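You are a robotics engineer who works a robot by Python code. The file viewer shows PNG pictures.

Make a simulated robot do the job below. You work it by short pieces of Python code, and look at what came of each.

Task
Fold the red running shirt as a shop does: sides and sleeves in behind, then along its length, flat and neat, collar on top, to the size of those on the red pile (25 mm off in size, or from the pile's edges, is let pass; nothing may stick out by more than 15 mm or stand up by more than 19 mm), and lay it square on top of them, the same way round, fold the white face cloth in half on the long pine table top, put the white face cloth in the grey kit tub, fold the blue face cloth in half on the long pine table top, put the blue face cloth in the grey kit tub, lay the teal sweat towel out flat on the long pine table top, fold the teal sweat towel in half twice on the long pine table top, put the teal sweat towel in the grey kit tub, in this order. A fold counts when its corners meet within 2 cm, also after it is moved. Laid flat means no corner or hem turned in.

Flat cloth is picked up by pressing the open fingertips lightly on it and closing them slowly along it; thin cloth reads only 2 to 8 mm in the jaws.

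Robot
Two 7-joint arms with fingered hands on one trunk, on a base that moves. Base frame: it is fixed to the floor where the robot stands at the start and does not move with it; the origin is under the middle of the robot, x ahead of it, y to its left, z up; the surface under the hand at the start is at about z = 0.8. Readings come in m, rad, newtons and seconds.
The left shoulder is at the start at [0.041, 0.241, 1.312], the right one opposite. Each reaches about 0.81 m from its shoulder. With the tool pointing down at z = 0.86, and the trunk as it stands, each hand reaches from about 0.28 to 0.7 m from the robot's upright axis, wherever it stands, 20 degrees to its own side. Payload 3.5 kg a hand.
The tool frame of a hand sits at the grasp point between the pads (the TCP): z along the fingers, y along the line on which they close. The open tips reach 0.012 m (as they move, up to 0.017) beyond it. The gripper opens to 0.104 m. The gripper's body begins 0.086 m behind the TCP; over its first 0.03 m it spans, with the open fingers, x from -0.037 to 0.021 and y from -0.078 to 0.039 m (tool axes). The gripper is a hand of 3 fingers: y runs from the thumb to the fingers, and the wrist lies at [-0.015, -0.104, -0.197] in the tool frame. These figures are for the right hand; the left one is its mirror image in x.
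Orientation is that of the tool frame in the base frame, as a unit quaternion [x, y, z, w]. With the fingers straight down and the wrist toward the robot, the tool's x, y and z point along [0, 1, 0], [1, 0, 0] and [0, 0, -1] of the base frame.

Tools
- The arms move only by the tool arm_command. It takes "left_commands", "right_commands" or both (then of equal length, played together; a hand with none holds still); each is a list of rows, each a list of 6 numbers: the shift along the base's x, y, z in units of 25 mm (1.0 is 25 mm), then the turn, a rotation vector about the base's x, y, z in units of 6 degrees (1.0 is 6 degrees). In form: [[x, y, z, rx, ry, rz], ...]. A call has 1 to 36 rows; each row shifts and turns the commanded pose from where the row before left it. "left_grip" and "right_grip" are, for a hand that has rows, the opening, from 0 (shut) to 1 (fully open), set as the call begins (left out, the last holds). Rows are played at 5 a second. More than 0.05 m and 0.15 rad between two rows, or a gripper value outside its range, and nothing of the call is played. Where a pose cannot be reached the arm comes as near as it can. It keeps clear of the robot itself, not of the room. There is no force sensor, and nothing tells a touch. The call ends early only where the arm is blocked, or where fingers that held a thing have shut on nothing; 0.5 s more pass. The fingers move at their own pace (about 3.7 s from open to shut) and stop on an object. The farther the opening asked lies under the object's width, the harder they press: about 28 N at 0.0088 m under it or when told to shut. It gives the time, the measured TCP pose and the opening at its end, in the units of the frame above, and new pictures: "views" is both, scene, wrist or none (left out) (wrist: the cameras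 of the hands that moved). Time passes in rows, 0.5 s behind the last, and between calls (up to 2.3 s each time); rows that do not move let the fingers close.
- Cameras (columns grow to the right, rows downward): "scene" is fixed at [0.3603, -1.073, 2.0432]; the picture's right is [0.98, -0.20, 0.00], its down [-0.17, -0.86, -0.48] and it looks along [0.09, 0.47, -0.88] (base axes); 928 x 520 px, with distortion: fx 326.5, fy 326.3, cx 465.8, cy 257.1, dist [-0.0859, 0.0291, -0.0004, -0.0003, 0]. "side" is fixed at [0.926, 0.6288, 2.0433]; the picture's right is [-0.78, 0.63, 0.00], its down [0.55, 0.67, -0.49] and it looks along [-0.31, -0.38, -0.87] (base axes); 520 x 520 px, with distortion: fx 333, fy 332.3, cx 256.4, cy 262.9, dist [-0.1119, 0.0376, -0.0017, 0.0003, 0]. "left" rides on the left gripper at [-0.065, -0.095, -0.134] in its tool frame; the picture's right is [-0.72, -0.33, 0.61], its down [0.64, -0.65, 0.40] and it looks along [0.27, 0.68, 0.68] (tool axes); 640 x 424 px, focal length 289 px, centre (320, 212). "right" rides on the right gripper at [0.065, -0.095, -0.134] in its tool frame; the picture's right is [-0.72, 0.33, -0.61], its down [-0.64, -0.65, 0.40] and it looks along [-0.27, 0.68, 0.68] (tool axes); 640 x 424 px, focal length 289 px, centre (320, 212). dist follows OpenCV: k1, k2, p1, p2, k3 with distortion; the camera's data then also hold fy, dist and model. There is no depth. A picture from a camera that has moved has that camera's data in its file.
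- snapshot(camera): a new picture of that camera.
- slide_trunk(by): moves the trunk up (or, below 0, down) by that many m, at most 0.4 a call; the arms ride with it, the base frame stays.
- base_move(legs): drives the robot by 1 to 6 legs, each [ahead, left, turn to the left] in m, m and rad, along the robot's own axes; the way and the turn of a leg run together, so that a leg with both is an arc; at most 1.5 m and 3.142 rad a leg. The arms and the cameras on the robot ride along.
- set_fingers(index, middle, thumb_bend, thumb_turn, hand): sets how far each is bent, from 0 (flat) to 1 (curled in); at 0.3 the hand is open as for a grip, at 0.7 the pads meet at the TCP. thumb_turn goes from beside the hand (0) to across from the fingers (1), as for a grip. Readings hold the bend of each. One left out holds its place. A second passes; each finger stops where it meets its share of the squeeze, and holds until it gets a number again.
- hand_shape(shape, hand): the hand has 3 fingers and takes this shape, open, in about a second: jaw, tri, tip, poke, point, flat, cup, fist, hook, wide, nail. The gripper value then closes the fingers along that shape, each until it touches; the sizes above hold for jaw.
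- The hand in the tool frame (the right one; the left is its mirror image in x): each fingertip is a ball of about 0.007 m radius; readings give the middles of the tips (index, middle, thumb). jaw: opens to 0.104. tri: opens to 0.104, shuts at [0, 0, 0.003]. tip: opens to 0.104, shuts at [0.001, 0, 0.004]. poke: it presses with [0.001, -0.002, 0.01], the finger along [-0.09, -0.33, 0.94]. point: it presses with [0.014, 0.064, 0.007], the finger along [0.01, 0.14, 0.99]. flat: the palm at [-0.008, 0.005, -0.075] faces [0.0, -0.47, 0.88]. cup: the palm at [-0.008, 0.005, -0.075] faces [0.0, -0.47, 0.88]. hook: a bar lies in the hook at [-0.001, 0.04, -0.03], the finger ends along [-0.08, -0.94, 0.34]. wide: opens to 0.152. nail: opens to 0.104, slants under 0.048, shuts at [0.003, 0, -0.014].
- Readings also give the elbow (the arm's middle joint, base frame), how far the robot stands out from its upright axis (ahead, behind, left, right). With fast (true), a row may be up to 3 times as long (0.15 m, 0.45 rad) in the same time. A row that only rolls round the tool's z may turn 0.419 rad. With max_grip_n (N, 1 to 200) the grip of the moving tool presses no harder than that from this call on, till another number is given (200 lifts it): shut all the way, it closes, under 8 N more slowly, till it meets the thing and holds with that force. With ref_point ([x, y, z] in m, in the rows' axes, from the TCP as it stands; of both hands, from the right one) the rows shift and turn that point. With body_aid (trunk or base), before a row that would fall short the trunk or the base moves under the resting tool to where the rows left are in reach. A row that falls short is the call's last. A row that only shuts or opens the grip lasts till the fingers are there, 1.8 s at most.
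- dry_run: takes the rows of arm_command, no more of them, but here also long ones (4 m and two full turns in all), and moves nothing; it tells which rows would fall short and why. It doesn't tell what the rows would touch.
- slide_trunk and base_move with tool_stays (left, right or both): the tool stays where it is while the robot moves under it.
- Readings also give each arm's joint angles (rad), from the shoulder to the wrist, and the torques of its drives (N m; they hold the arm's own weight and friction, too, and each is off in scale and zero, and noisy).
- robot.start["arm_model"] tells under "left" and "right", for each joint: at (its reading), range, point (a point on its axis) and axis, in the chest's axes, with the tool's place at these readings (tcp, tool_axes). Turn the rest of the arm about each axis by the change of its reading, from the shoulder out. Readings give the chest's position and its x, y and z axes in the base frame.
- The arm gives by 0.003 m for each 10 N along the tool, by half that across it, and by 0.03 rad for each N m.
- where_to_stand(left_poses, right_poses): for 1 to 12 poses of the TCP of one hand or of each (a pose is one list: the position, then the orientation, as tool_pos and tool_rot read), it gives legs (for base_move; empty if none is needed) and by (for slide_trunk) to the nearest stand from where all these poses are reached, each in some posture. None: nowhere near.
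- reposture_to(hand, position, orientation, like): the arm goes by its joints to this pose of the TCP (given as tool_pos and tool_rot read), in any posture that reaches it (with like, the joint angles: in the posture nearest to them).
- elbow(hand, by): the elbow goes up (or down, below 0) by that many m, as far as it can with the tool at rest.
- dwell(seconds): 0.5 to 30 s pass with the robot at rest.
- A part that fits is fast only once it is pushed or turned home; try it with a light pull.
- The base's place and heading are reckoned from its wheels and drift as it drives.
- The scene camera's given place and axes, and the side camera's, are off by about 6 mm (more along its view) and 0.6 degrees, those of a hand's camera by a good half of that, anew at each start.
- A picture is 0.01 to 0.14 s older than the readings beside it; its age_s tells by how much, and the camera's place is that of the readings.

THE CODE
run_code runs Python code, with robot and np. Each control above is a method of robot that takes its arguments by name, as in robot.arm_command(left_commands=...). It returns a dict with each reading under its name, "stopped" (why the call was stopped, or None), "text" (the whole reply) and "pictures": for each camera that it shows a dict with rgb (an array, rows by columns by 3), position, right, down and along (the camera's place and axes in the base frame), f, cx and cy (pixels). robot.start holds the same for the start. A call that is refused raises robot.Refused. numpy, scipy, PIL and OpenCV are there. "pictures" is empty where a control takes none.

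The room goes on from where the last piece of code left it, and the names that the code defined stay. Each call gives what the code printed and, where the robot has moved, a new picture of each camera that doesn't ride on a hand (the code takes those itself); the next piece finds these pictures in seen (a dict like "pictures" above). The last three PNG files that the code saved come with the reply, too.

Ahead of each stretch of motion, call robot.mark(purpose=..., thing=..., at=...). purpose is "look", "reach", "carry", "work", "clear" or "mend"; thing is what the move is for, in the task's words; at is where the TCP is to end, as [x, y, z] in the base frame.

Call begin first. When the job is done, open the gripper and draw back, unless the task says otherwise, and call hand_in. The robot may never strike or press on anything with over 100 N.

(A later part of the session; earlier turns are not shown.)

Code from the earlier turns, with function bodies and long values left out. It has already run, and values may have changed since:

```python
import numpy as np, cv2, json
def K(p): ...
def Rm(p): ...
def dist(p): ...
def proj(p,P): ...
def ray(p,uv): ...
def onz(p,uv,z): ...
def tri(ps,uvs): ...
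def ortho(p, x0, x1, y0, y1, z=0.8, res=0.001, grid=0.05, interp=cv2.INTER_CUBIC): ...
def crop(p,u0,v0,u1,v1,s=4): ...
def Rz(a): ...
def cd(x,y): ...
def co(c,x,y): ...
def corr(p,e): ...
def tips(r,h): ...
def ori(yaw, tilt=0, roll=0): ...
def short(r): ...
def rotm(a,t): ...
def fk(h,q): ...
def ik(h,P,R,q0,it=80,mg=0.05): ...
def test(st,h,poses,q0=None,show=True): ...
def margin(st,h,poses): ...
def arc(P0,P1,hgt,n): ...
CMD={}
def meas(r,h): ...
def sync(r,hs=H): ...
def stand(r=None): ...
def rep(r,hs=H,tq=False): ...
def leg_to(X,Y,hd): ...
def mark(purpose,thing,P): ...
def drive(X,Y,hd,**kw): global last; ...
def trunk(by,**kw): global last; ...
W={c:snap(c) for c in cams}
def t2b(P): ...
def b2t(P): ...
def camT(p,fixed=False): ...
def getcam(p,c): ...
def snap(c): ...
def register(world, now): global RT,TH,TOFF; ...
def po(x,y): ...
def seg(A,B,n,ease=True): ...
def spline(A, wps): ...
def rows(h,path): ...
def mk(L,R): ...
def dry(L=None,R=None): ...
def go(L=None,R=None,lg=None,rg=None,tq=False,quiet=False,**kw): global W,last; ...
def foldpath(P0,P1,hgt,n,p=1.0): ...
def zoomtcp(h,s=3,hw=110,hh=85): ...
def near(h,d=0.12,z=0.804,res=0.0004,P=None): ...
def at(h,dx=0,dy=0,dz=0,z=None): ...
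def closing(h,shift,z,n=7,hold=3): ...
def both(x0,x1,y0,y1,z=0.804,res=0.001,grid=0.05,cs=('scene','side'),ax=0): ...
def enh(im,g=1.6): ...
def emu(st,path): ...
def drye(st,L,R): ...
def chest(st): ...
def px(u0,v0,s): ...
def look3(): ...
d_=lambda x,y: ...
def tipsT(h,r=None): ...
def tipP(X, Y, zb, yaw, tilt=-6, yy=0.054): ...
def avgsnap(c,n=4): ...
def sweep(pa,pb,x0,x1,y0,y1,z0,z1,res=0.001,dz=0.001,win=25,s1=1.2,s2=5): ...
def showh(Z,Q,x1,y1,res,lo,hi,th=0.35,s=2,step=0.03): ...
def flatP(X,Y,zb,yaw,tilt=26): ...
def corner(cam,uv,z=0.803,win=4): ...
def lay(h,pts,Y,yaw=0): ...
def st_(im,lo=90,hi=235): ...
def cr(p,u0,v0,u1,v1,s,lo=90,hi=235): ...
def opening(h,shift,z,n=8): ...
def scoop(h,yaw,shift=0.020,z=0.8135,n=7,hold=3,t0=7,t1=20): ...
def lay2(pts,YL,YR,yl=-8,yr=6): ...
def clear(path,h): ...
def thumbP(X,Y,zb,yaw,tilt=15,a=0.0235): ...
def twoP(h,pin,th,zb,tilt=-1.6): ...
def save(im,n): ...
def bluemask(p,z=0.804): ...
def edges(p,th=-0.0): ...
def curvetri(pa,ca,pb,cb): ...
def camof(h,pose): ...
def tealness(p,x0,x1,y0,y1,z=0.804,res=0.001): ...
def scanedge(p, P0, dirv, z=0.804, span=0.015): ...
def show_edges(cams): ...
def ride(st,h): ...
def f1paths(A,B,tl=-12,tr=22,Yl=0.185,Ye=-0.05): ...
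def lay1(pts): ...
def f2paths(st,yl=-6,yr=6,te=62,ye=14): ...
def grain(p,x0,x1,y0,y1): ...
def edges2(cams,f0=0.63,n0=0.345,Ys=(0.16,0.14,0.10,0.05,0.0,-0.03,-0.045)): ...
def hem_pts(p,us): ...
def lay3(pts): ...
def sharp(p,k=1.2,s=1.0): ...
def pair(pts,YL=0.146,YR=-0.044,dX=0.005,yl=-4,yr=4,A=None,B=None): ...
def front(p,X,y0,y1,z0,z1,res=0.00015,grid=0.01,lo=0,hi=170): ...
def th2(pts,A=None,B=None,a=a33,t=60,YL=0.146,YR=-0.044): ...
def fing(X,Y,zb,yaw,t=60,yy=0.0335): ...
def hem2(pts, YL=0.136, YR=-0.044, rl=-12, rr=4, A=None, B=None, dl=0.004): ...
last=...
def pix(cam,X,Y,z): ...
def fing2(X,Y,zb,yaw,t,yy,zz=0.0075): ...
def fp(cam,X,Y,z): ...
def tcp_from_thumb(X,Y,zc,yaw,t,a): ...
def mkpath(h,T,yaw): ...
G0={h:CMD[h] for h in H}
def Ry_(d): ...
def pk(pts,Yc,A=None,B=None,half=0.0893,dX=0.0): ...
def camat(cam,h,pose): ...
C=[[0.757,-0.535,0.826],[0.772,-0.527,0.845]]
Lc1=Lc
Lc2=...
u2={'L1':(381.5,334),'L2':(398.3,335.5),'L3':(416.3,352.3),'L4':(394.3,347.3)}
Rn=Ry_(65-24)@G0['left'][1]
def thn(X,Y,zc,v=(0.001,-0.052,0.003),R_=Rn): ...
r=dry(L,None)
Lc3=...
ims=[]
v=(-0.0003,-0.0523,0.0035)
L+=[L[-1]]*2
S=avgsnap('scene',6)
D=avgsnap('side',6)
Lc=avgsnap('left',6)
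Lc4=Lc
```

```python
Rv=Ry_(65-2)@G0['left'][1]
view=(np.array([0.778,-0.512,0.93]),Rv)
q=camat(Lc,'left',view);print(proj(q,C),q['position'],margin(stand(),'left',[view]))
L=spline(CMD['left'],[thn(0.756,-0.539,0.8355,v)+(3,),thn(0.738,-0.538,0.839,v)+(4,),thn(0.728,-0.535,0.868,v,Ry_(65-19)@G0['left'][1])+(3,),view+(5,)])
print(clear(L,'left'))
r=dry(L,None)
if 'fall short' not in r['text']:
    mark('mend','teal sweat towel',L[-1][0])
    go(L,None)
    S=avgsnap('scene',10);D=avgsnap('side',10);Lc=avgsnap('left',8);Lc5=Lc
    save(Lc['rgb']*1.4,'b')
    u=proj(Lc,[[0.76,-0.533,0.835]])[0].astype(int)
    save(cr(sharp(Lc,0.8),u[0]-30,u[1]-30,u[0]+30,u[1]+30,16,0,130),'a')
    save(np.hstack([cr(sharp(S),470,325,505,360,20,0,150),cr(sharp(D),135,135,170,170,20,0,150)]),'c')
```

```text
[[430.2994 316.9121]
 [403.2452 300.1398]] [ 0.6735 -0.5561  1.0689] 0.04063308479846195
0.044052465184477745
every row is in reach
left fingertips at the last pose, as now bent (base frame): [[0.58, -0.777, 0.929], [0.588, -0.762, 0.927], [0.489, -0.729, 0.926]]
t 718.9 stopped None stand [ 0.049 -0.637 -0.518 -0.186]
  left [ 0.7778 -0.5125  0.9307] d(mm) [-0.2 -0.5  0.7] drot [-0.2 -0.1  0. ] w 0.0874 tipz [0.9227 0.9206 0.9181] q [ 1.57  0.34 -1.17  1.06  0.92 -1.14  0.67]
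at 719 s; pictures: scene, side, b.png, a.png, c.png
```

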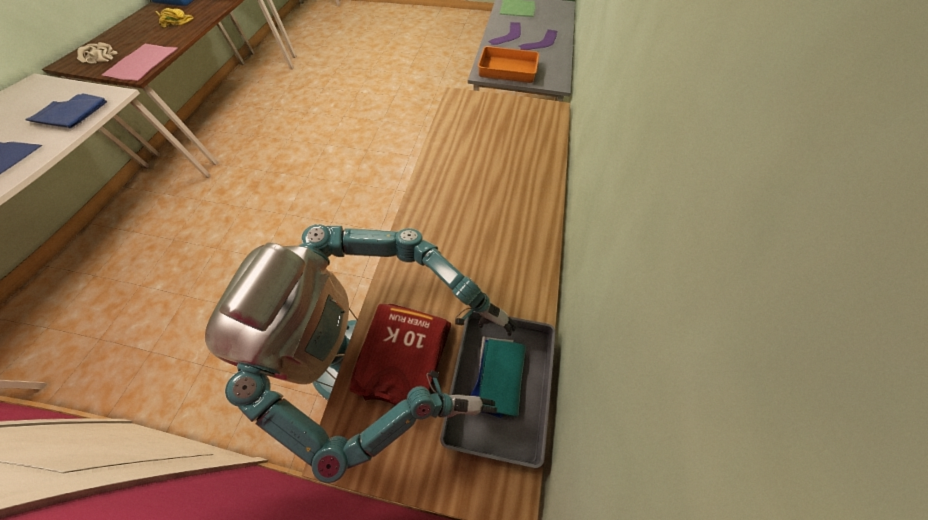

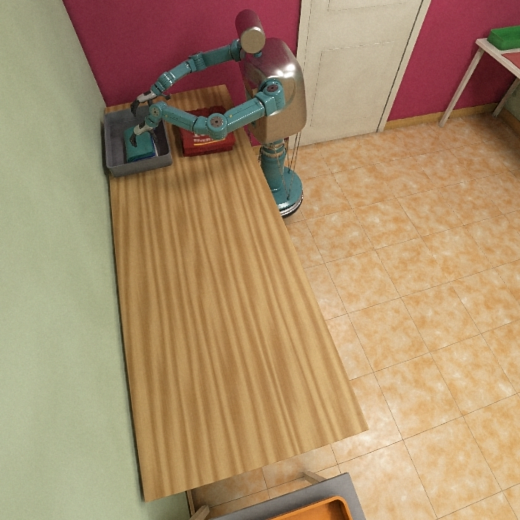

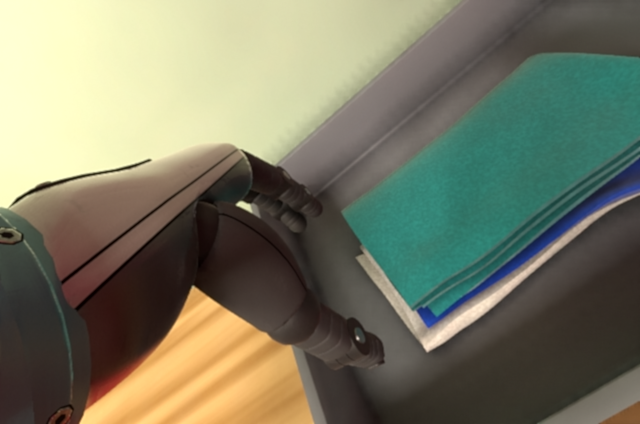

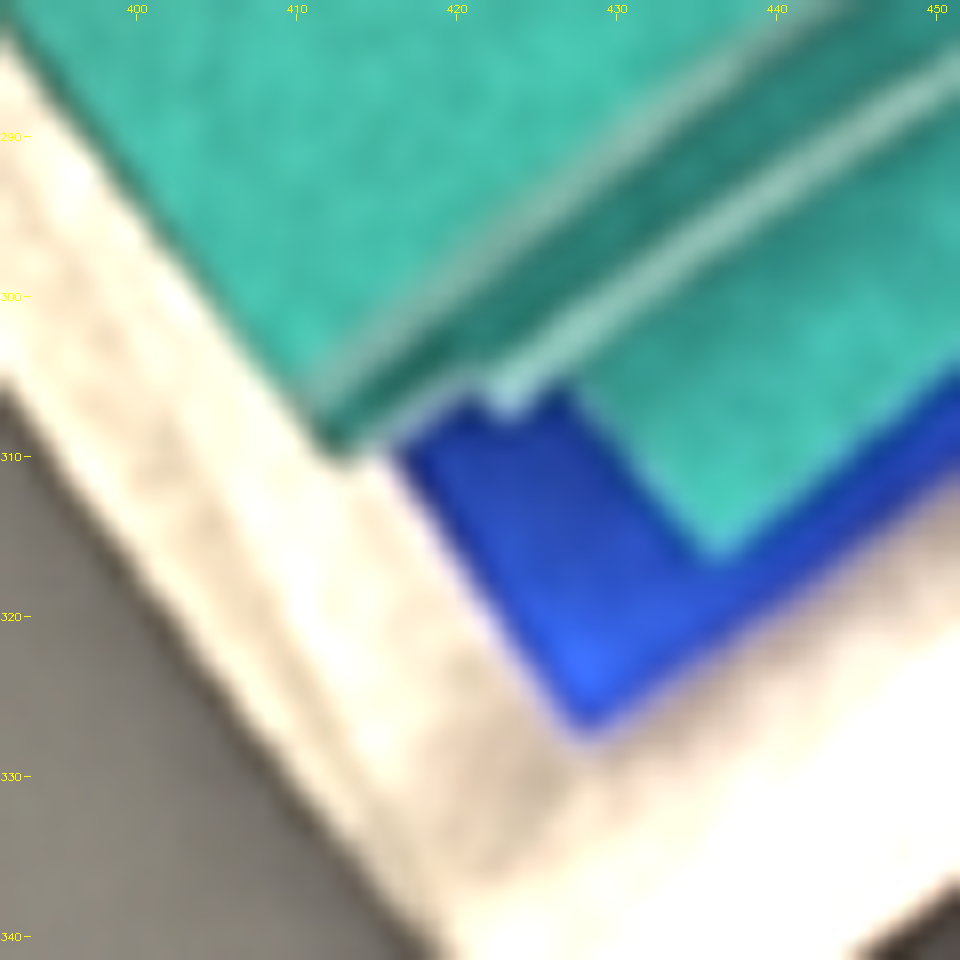

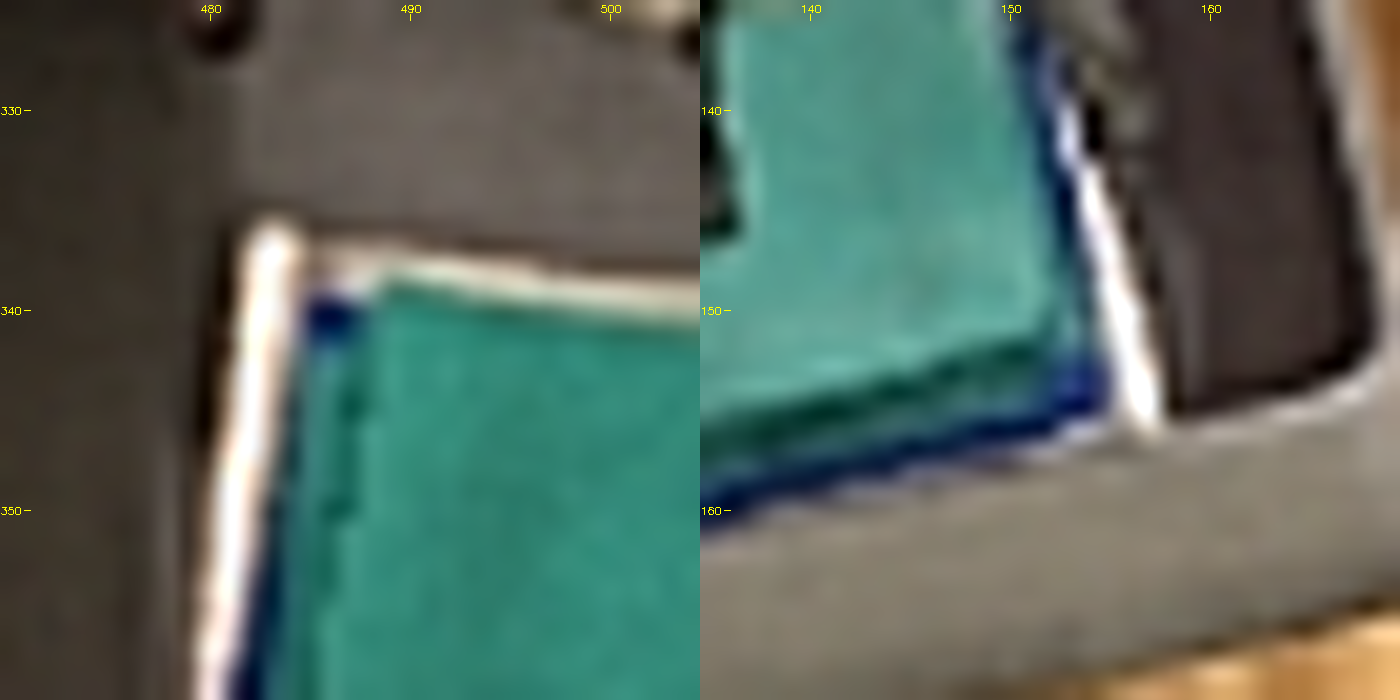

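```python
u5={'L1':(409.7,305.8),'L2':(422.0,306.0),'L3':(436.2,316.6),'L4':(412.4,309.6),'blue':(428.3,327.7)}
u2['blue']=(408.6,367.)
PP={}
for k in u5:
    PP[k],e=tri([Lc2,Lc5],[np.array([u2[k]]),np.array([u5[k]])]);print(k,PP[k],e)
import itertools
for a,b in itertools.combinations(['L1','L2','L3','L4'],2):
    d=PP[a]-PP[b];print(a,b,np.round(d*1000,1),round(np.hypot(*d[:2])*1000,1),round(np.linalg.norm(d)*1000,1))
for z in (0.828,0.831,0.834): print(onz(Lc5,np.array([u5['L3']]),z))
```

```text
L1 [ 0.7636 -0.5296  0.8496] [0.0001, 0.0001]
L2 [ 0.7616 -0.5369  0.8419] [0.0005, 0.0005]
L3 [ 0.7537 -0.5399  0.8299] [0.0003, 0.0003]
L4 [ 0.7703 -0.5265  0.8242] [0.0002, 0.0002]
blue [ 0.7521 -0.5295  0.8242] [0.0004, 0.0004]
L1 L2 [2.  7.3 7.6] 7.6 10.8
L1 L3 [10.  10.3 19.7] 14.3 24.4
L1 L4 [-6.7 -3.  25.4] 7.3 26.4
L2 L3 [ 7.9  3.  12.1] 8.5 14.7
L2 L4 [ -8.7 -10.4  17.7] 13.5 22.3
L3 L4 [-16.6 -13.3   5.7] 21.3 22.1
[[ 0.7542 -0.5395  0.828 ]]
[[ 0.7532 -0.5397  0.831 ]]
[[ 0.7522 -0.5399  0.834 ]]
at 719 s; pictures: none, as the robot has not moved
```

```python
def big(cam,u,v,r=14,s=24,hi=130):
    im=cv2.warpAffine(cam['rgb'].astype(np.float32),np.array([[s,0,-(u-r)*s],[0,s,-(v-r)*s]],float),(2*r*s,2*r*s),flags=cv2.INTER_CUBIC)
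    im=(255*np.clip(im/hi,0,1)**0.8).astype(np.uint8)
    for i in range(0,2*r,2):
        cv2.line(im,(i*s,0),(i*s,8),(255,255,0),1);cv2.line(im,(0,i*s),(8,i*s),(255,255,0),1)
        if i%4==0: cv2.putText(im,str(u-r+i),(i*s-10,20),0,0.4,(255,0,0),1);cv2.putText(im,str(v-r+i),(10,i*s+4),0,0.4,(255,0,0),1)
    return im
Lc5=avgsnap('left',16)
save(np.hstack([big(Lc2,396,342),big(Lc5,416,306,hi=170)]),'a')
save(np.hstack([big(Lc1,342,364),big(Lc5,432,318,hi=170)]),'b')
```

```text
at 719 s; pictures: a.png, b.png
```

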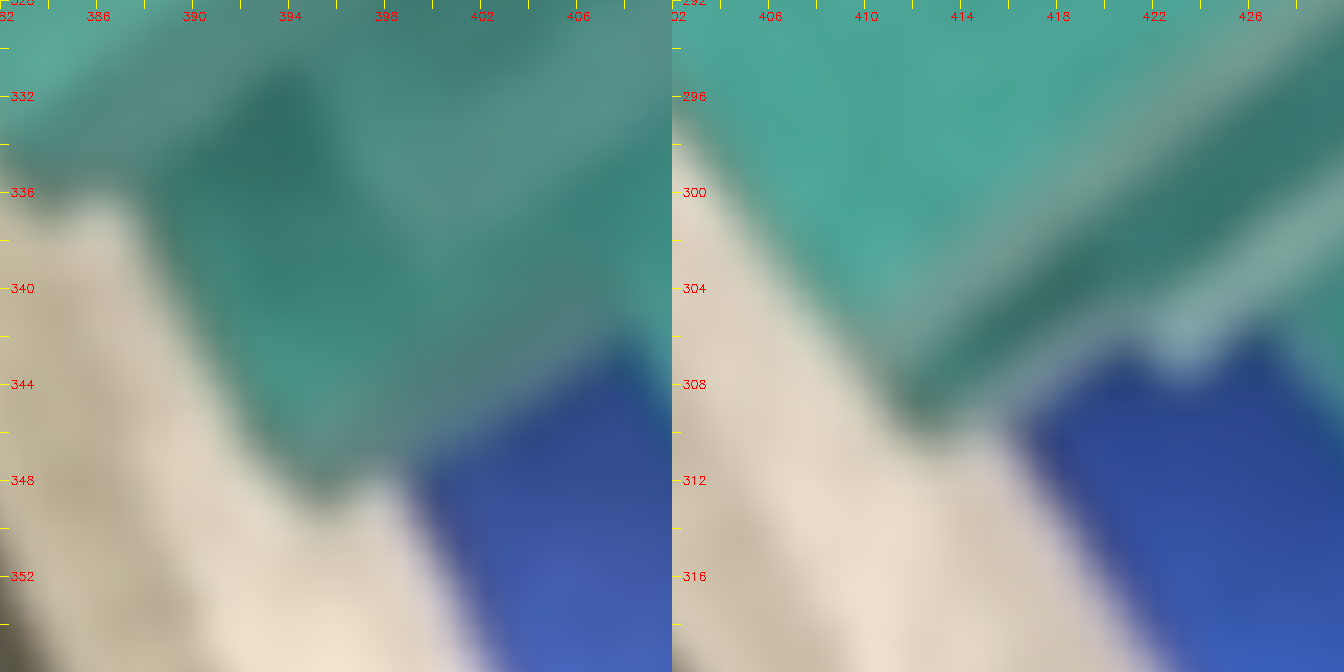

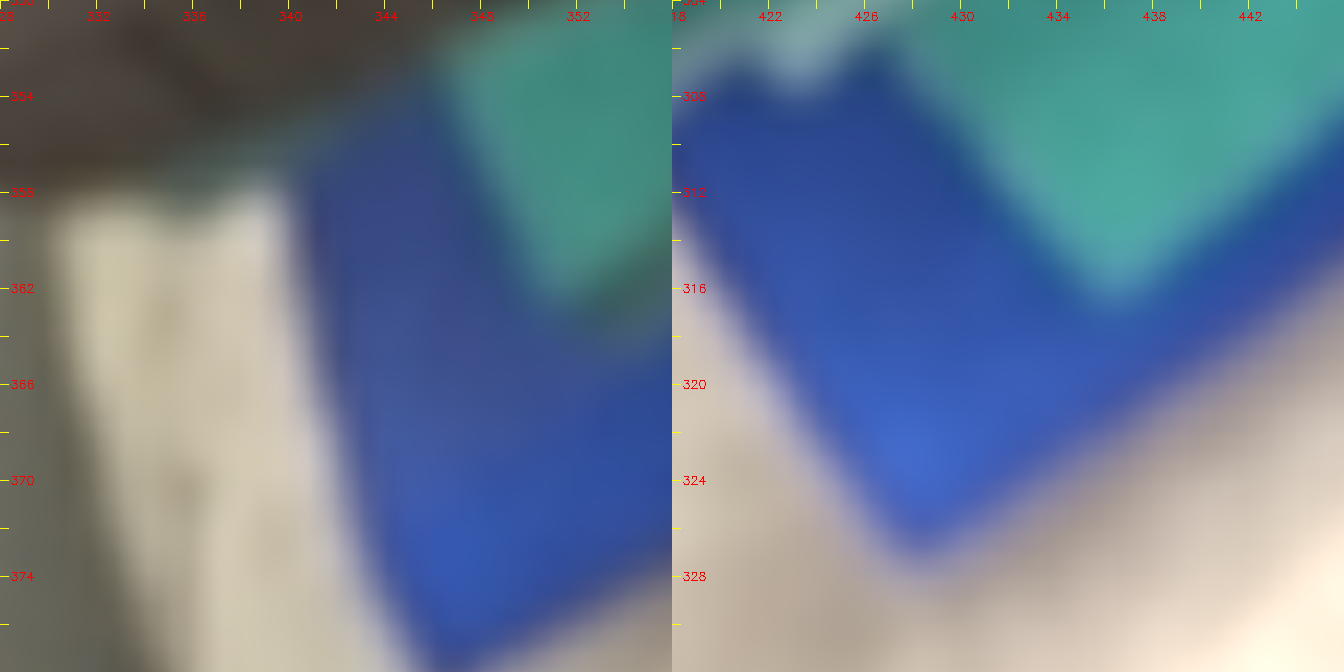

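```python
a1,a2,a5=np.array([[335.8,359.8]]),np.array([[395.6,349.6]]),np.array([[413.0,311.2]])
print(tri([Lc1,Lc2],[a1,a2]),tri([Lc2,Lc5],[a2,a5]),tri([Lc1,Lc5],[a1,a5]),tri([Lc1,Lc2,Lc5],[a1,a2,a5]),sep='\n')
b1,b2,b5=np.array([[346.3,379.]]),np.array([[408.6,367.]]),np.array([[428.3,327.9]])
print(tri([Lc1,Lc2],[b1,b2]),tri([Lc2,Lc5],[b2,b5]),tri([Lc1,Lc5],[b1,b5]),sep='\n')
for z in (0.820,0.823,0.826,0.829): print(z,onz(Lc5,a5,z),onz(Lc5,np.array([[436.3,317.3]]),z+0.005))
D=avgsnap('side',20);S=avgsnap('scene',20)
save(np.hstack([big(D,150,153,r=10,s=32,hi=150),big(S,487,341,r=10,s=32,hi=150)]),'a')
print(proj(D,[PP[k] for k in PP]),proj(S,[PP[k] for k in PP]))
```

```text
(array([ 0.7639, -0.5281,  0.8296]), [0.0001, 0.0001])
(array([ 0.7698, -0.526 ,  0.8221]), [0.0001, 0.0001])
(array([ 0.7681, -0.5261,  0.8255]), [0.0006, 0.0006])
(array([ 0.7681, -0.5263,  0.8251]), [0.0007, 0.0007, 0.0006])
(array([ 0.7518, -0.53  ,  0.8249]), [0.0, 0.0])
(array([ 0.752 , -0.5294,  0.8244]), [0.0004, 0.0004])
(array([ 0.7521, -0.5293,  0.8241]), [0.0004, 0.0004])
0.82 [[ 0.7707 -0.5259  0.82  ]] [[ 0.7547 -0.539   0.825 ]]
0.823 [[ 0.7695 -0.5262  0.823 ]] [[ 0.7537 -0.5392  0.828 ]]
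0.826 [[ 0.7683 -0.5266  0.826 ]] [[ 0.7527 -0.5394  0.831 ]]
0.829 [[ 0.7671 -0.527   0.829 ]] [[ 0.7517 -0.5396  0.834 ]]
[[150.412  151.5989]
 [151.0203 151.7308]
 [153.0142 152.7896]
 [150.4961 155.9195]
 [153.7939 154.8162]] [[490.1116 339.3302]
 [489.1044 341.6671]
 [486.6872 342.8408]
 [491.5797 340.6318]
 [486.6913 340.4422]]
at 719 s; pictures: a.png
```

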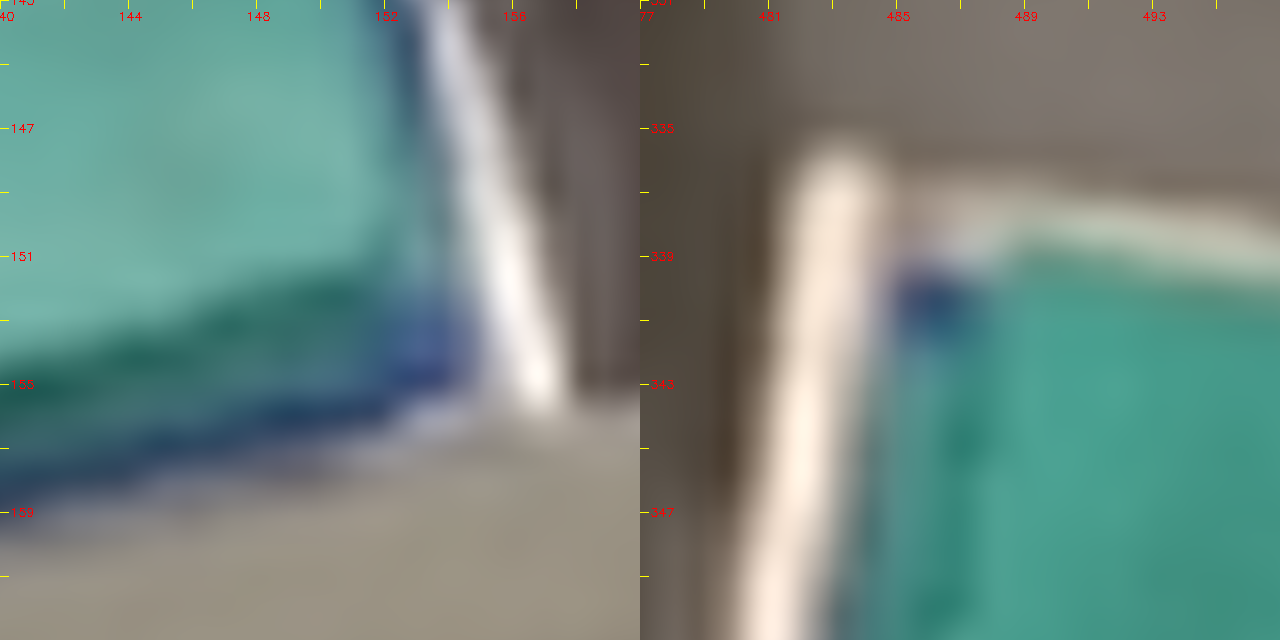

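```python
vL=(np.array([0.742,-0.520,0.925]),Ry_(65-32)@G0['left'][1]);vR=(np.array([0.72,-0.78,0.96]),Ry_(65-28)@G0['right'][1])
q=camat(Lc5,'left',vL);print(proj(q,C),q['position'])
L=seg(CMD['left'],vL,7);R=seg(CMD['right'],vR,7)
print(clear(L,'left'),clear(R,'right'),min((P+R_@np.array([0,-0.0523,0.0035]))[2] for P,R_ in L),vL[0]+vL[1]@np.array(v))
r=dry(L,R)
if 'fall short' not in r['text']:
    mark('clear','teal sweat towel',L[-1][0])
    go(L,R)
    Lc6=avgsnap('left',16)
    save(Lc6['rgb']*1.4,'b')
    u=proj(Lc6,[[0.76,-0.533,0.838]])[0].astype(int)
    save(big(Lc6,u[0],u[1],r=24,s=20),'a')
    print(u)
```

```text
[[429.7216 338.234 ]
 [399.8163 314.7447]] [ 0.5815 -0.564   0.9924]
0.06442242828591446 0.08299728514117907 0.8942402013587499 [ 0.6996 -0.518   0.8943]
every row is in reach
left fingertips at the last pose, as now bent (base frame): [[0.538, -0.769, 0.95], [0.546, -0.754, 0.949], [0.462, -0.726, 0.895]]
right fingertips at the last pose, as now bent (base frame): [[0.421, -0.984, 0.976], [0.416, -1.0, 0.976], [0.35, -0.966, 0.938]]
t 720.8 stopped None stand [ 0.049 -0.637 -0.518 -0.186]
  left [ 0.7408 -0.5201  0.9252] d(mm) [-1.2 -0.1  0.2] drot [-0.   0.1  0.1] w 0.0874 tipz [0.9426 0.941  0.8875] q [ 1.28  0.59 -1.19  1.7   0.14 -1.01  1.22]
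  right [ 0.72   -0.7802  0.9601] d(mm) [ 0.  -0.2  0.1] drot [ 0.1  0.  -0.2] w 0.0686 tipz [0.9695 0.9687 0.93  ] q [ 1.34  0.65 -1.13  1.81  0.34 -1.11  1.12]
[417 325]
at 721 s; pictures: scene, side, b.png, a.png
```

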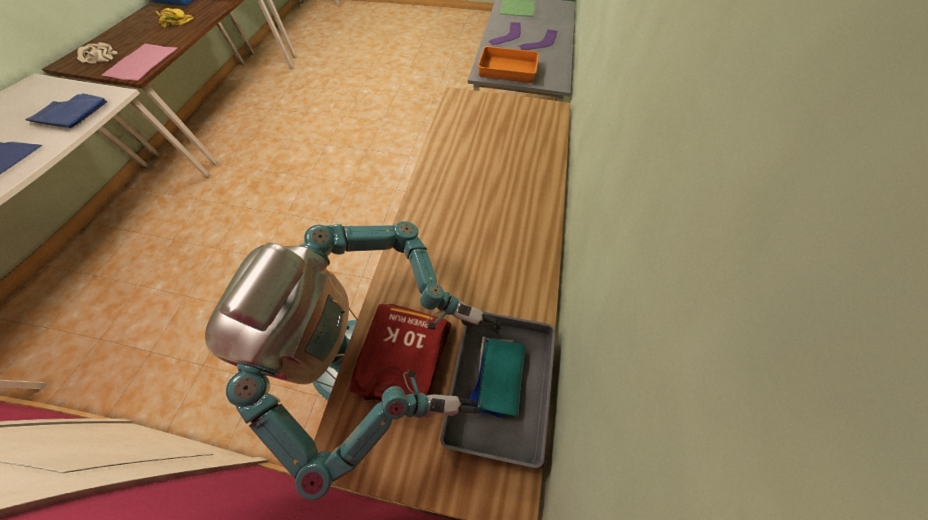

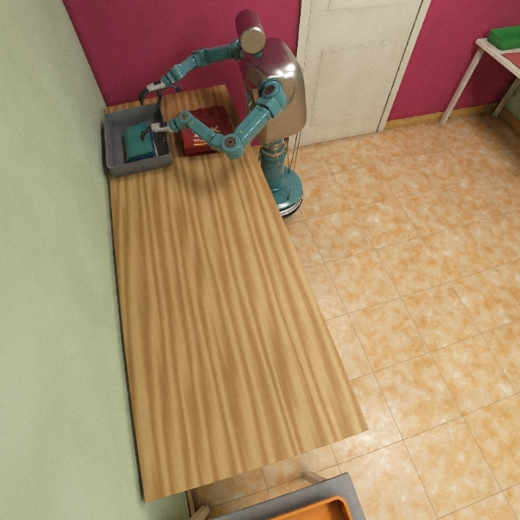

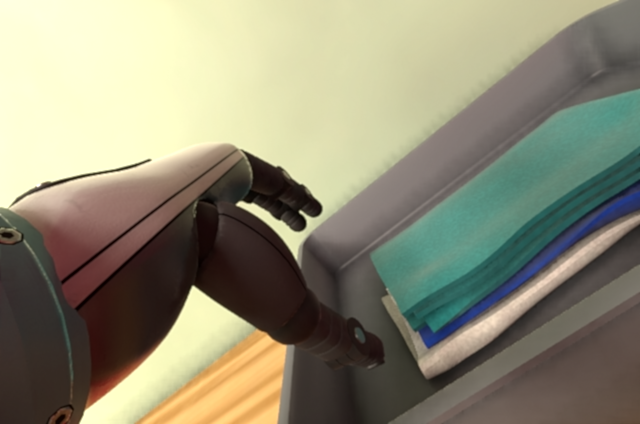

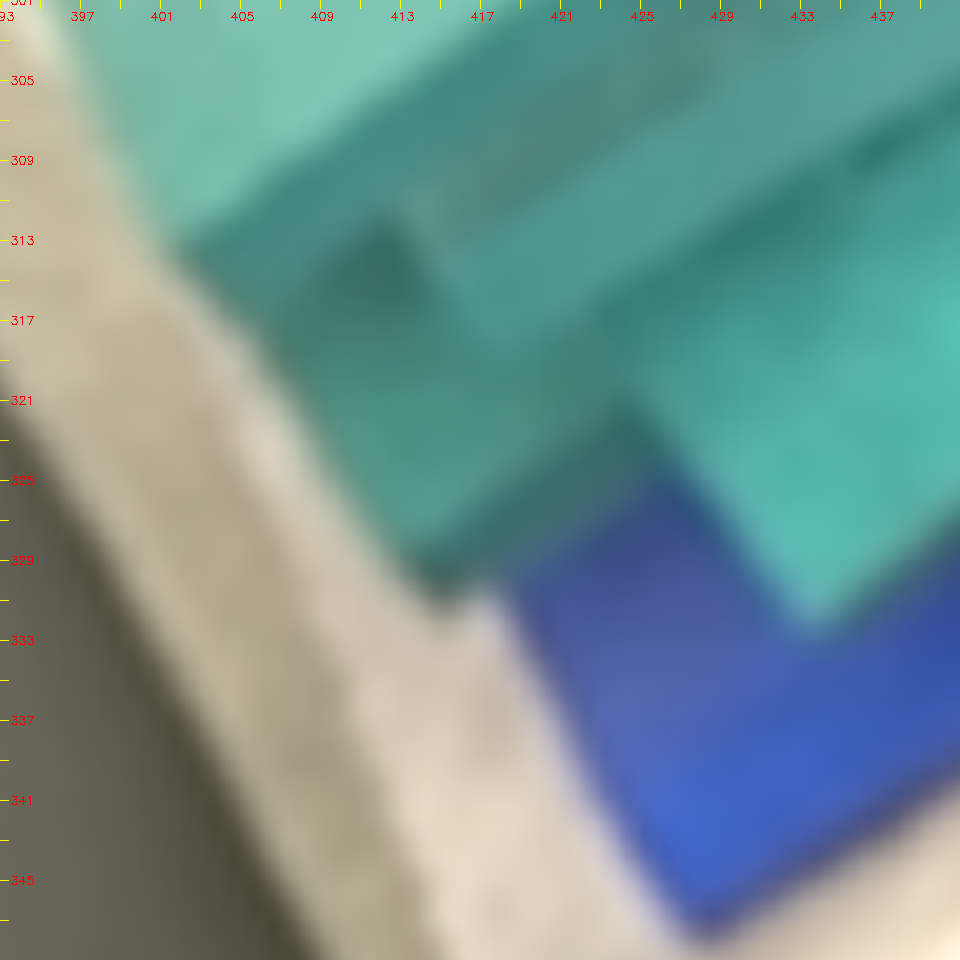

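```python
m={'L1t':((409.6,305.8),(401.5,313.8)),'L2t':((422.0,306.0),(416.0,314.7)),'L3t':((436.3,317.3),(433.5,333.2)),'L4t':((412.0,309.7),(413.3,329.3)),'L4b':((413.0,311.2),(415.3,332.0)),'blue':((428.3,327.9),(427.9,348.3))}
Q={}
for k,(a,b) in m.items():
    Q[k],e=tri([Lc5,Lc6],[np.array([a]),np.array([b])]);print(k,Q[k],e)
for a,b in itertools.combinations(['L1t','L2t','L3t','L4t'],2):
    d=Q[a]-Q[b];print(a,b,np.round(d*1000,1),round(np.hypot(*d[:2])*1000,1),round(np.linalg.norm(d)*1000,1))
save(np.vstack([front(Lc6,0.760,-0.68,-0.50,0.81,0.875,res=0.00015,hi=130)]),'a')
```

```text
L1t [ 0.7628 -0.5295  0.8517] [0.0003, 0.0003]
L2t [ 0.7596 -0.5371  0.8466] [0.0002, 0.0002]
L3t [ 0.7525 -0.5393  0.8316] [0.0002, 0.0002]
L4t [ 0.768  -0.5271  0.8303] [0.0, 0.0]
L4b [ 0.7677 -0.5268  0.8275] [0.0, 0.0]
blue [ 0.7519 -0.529   0.824 ] [0.0, 0.0]
L1t L2t [3.2 7.6 5.1] 8.2 9.7
L1t L3t [10.3  9.8 20.1] 14.2 24.6
L1t L4t [-5.3 -2.4 21.4] 5.8 22.2
L2t L3t [ 7.1  2.2 15. ] 7.4 16.7
L2t L4t [ -8.5 -10.   16.3] 13.1 20.9
L3t L4t [-15.5 -12.2   1.3] 19.8 19.8
at 721 s; pictures: a.png
```

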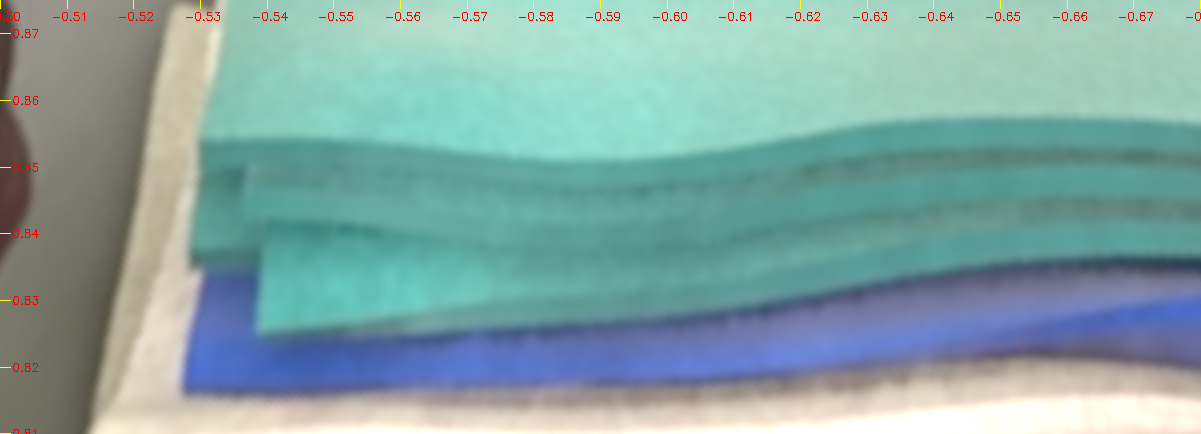

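```python
Rc6=avgsnap('right',6)
L=spline(CMD['left'],[(np.array([0.70,-0.505,0.99]),Ry_(65-32)@G0['left'][1],4),(np.array([0.60,-0.46,1.07]),Ry_(65-32)@G0['left'][1],6)])
R=spline(CMD['right'],[(np.array([0.685,-0.79,1.01]),Ry_(65-30)@G0['right'][1],4),(np.array([0.60,-0.82,1.07]),Ry_(65-32)@G0['right'][1],6)])
print(margin(stand(),'left',L),margin(stand(),'right',R))
r=dry(L,R)
if 'fall short' not in r['text']:
    mark('clear','teal sweat towel',L[-1][0])
    go(L,R,lg=1.0,rg=1.0,views='wrist')
    S=avgsnap('scene',12);D=avgsnap('side',12)
    save(np.hstack([ortho(sharp(S),0.26,1.02,-0.95,-0.40,0.84,0.001)*1.3,ortho(sharp(D),0.26,1.02,-0.95,-0.40,0.84,0.001)*1.3]),'a')
    save(np.hstack([W['left']['rgb'],W['right']['rgb']])*1.3,'b')
    save(cr(Rc6,100,150,400,400,4,0,150),'c')
    print(onz(Lc5,np.array([[356,258.],[360,250]]),0.811))
```

```text
0.030566929967811407 0.03449908725737222
every row is in reach
left fingertips at the last pose, as now bent (base frame): [[0.428, -0.661, 1.095], [0.436, -0.645, 1.094], [0.352, -0.618, 1.041]]
right fingertips at the last pose, as now bent (base frame): [[0.294, -0.976, 1.089], [0.289, -0.992, 1.088], [0.225, -0.96, 1.045]]
t 723.5 stopped None stand [ 0.049 -0.637 -0.518 -0.186]
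  left [ 0.5985 -0.4595  1.0705] d(mm) [-1.5  0.5  0.5] drot [0.  0.  0.2] w 0.0965 tipz [1.0929 1.0907 1.0306] q [ 1.49  0.96 -1.01  2.37  0.57 -1.42  1.21]
  right [ 0.5997 -0.8202  1.0702] d(mm) [-0.3 -0.2  0.2] drot [ 0.1 -0.  -0.1] w 0.1024 tipz [1.0883 1.0901 1.0293] q [ 1.46  0.94 -0.99  2.35  0.56 -1.42  1.19]
[[ 0.8547 -0.5056  0.811 ]
 [ 0.8599 -0.514   0.811 ]]
at 738 s; pictures: scene, side, a.png, b.png, c.png
```

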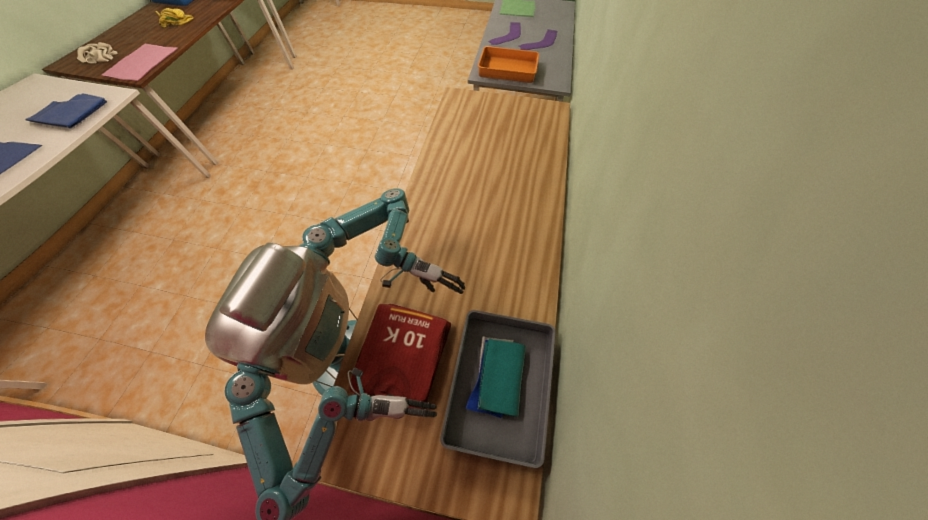

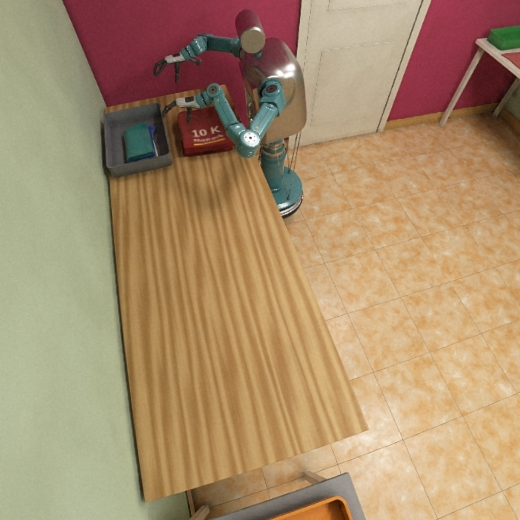

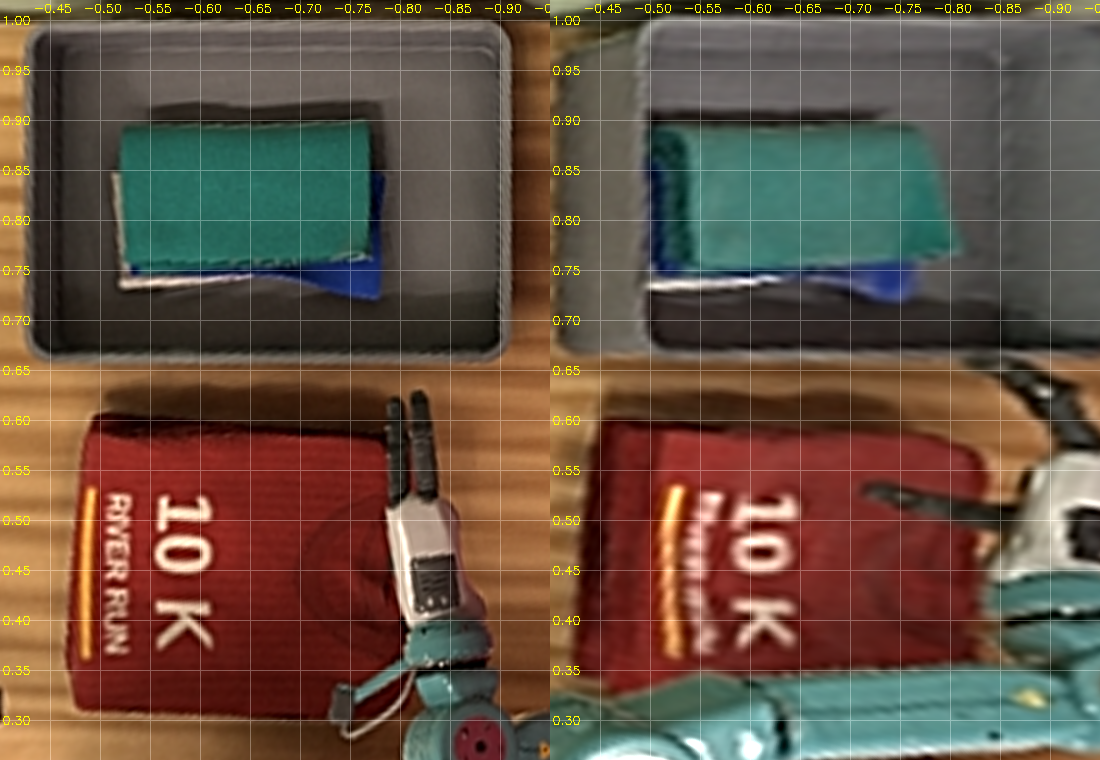

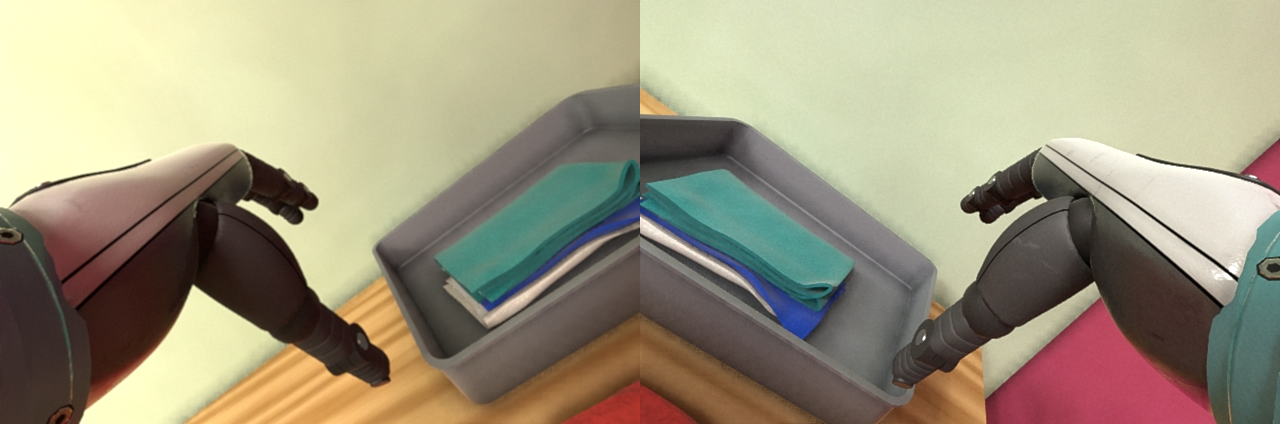

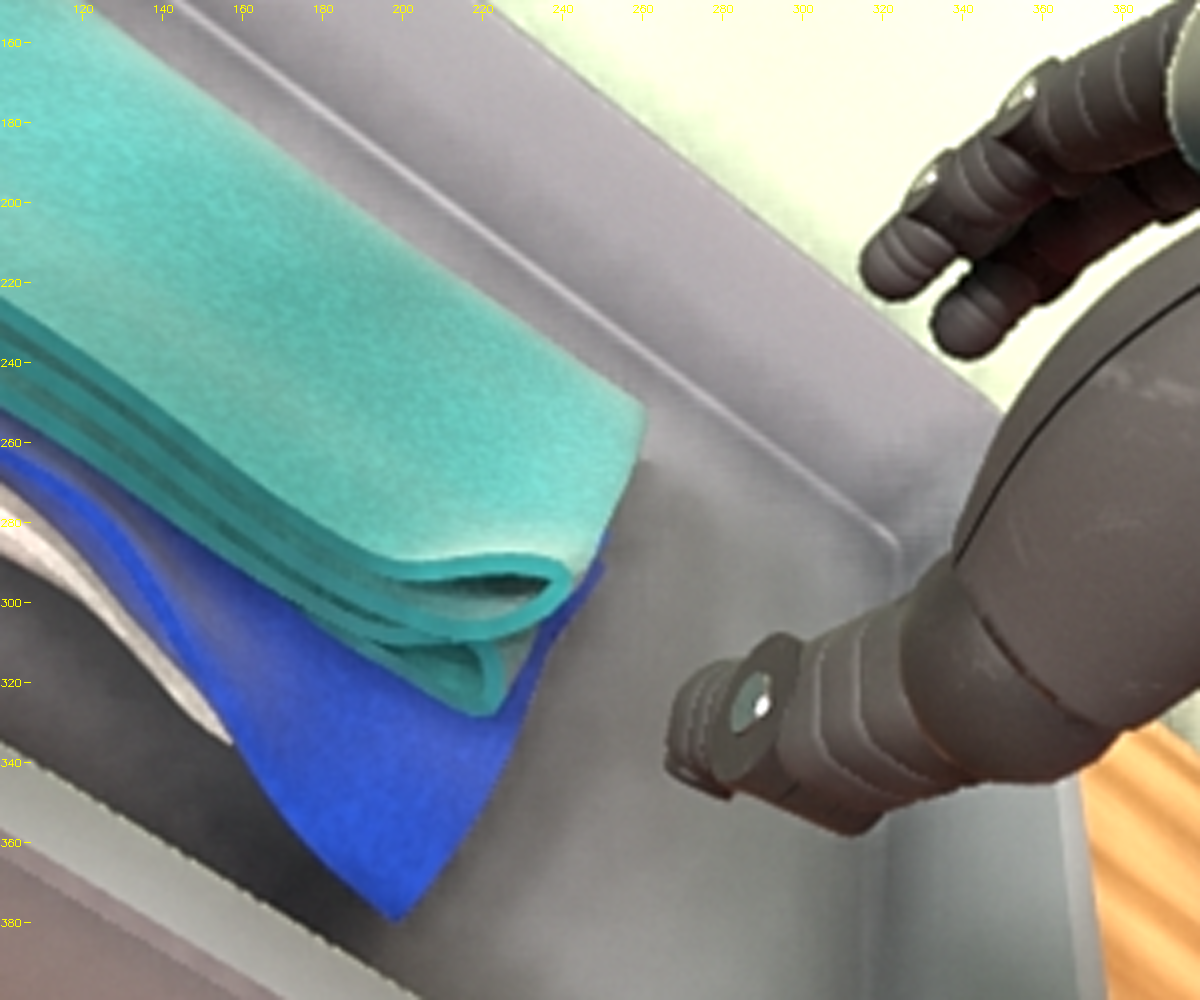

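Request:
hand_in()

```text
Handed in.
```

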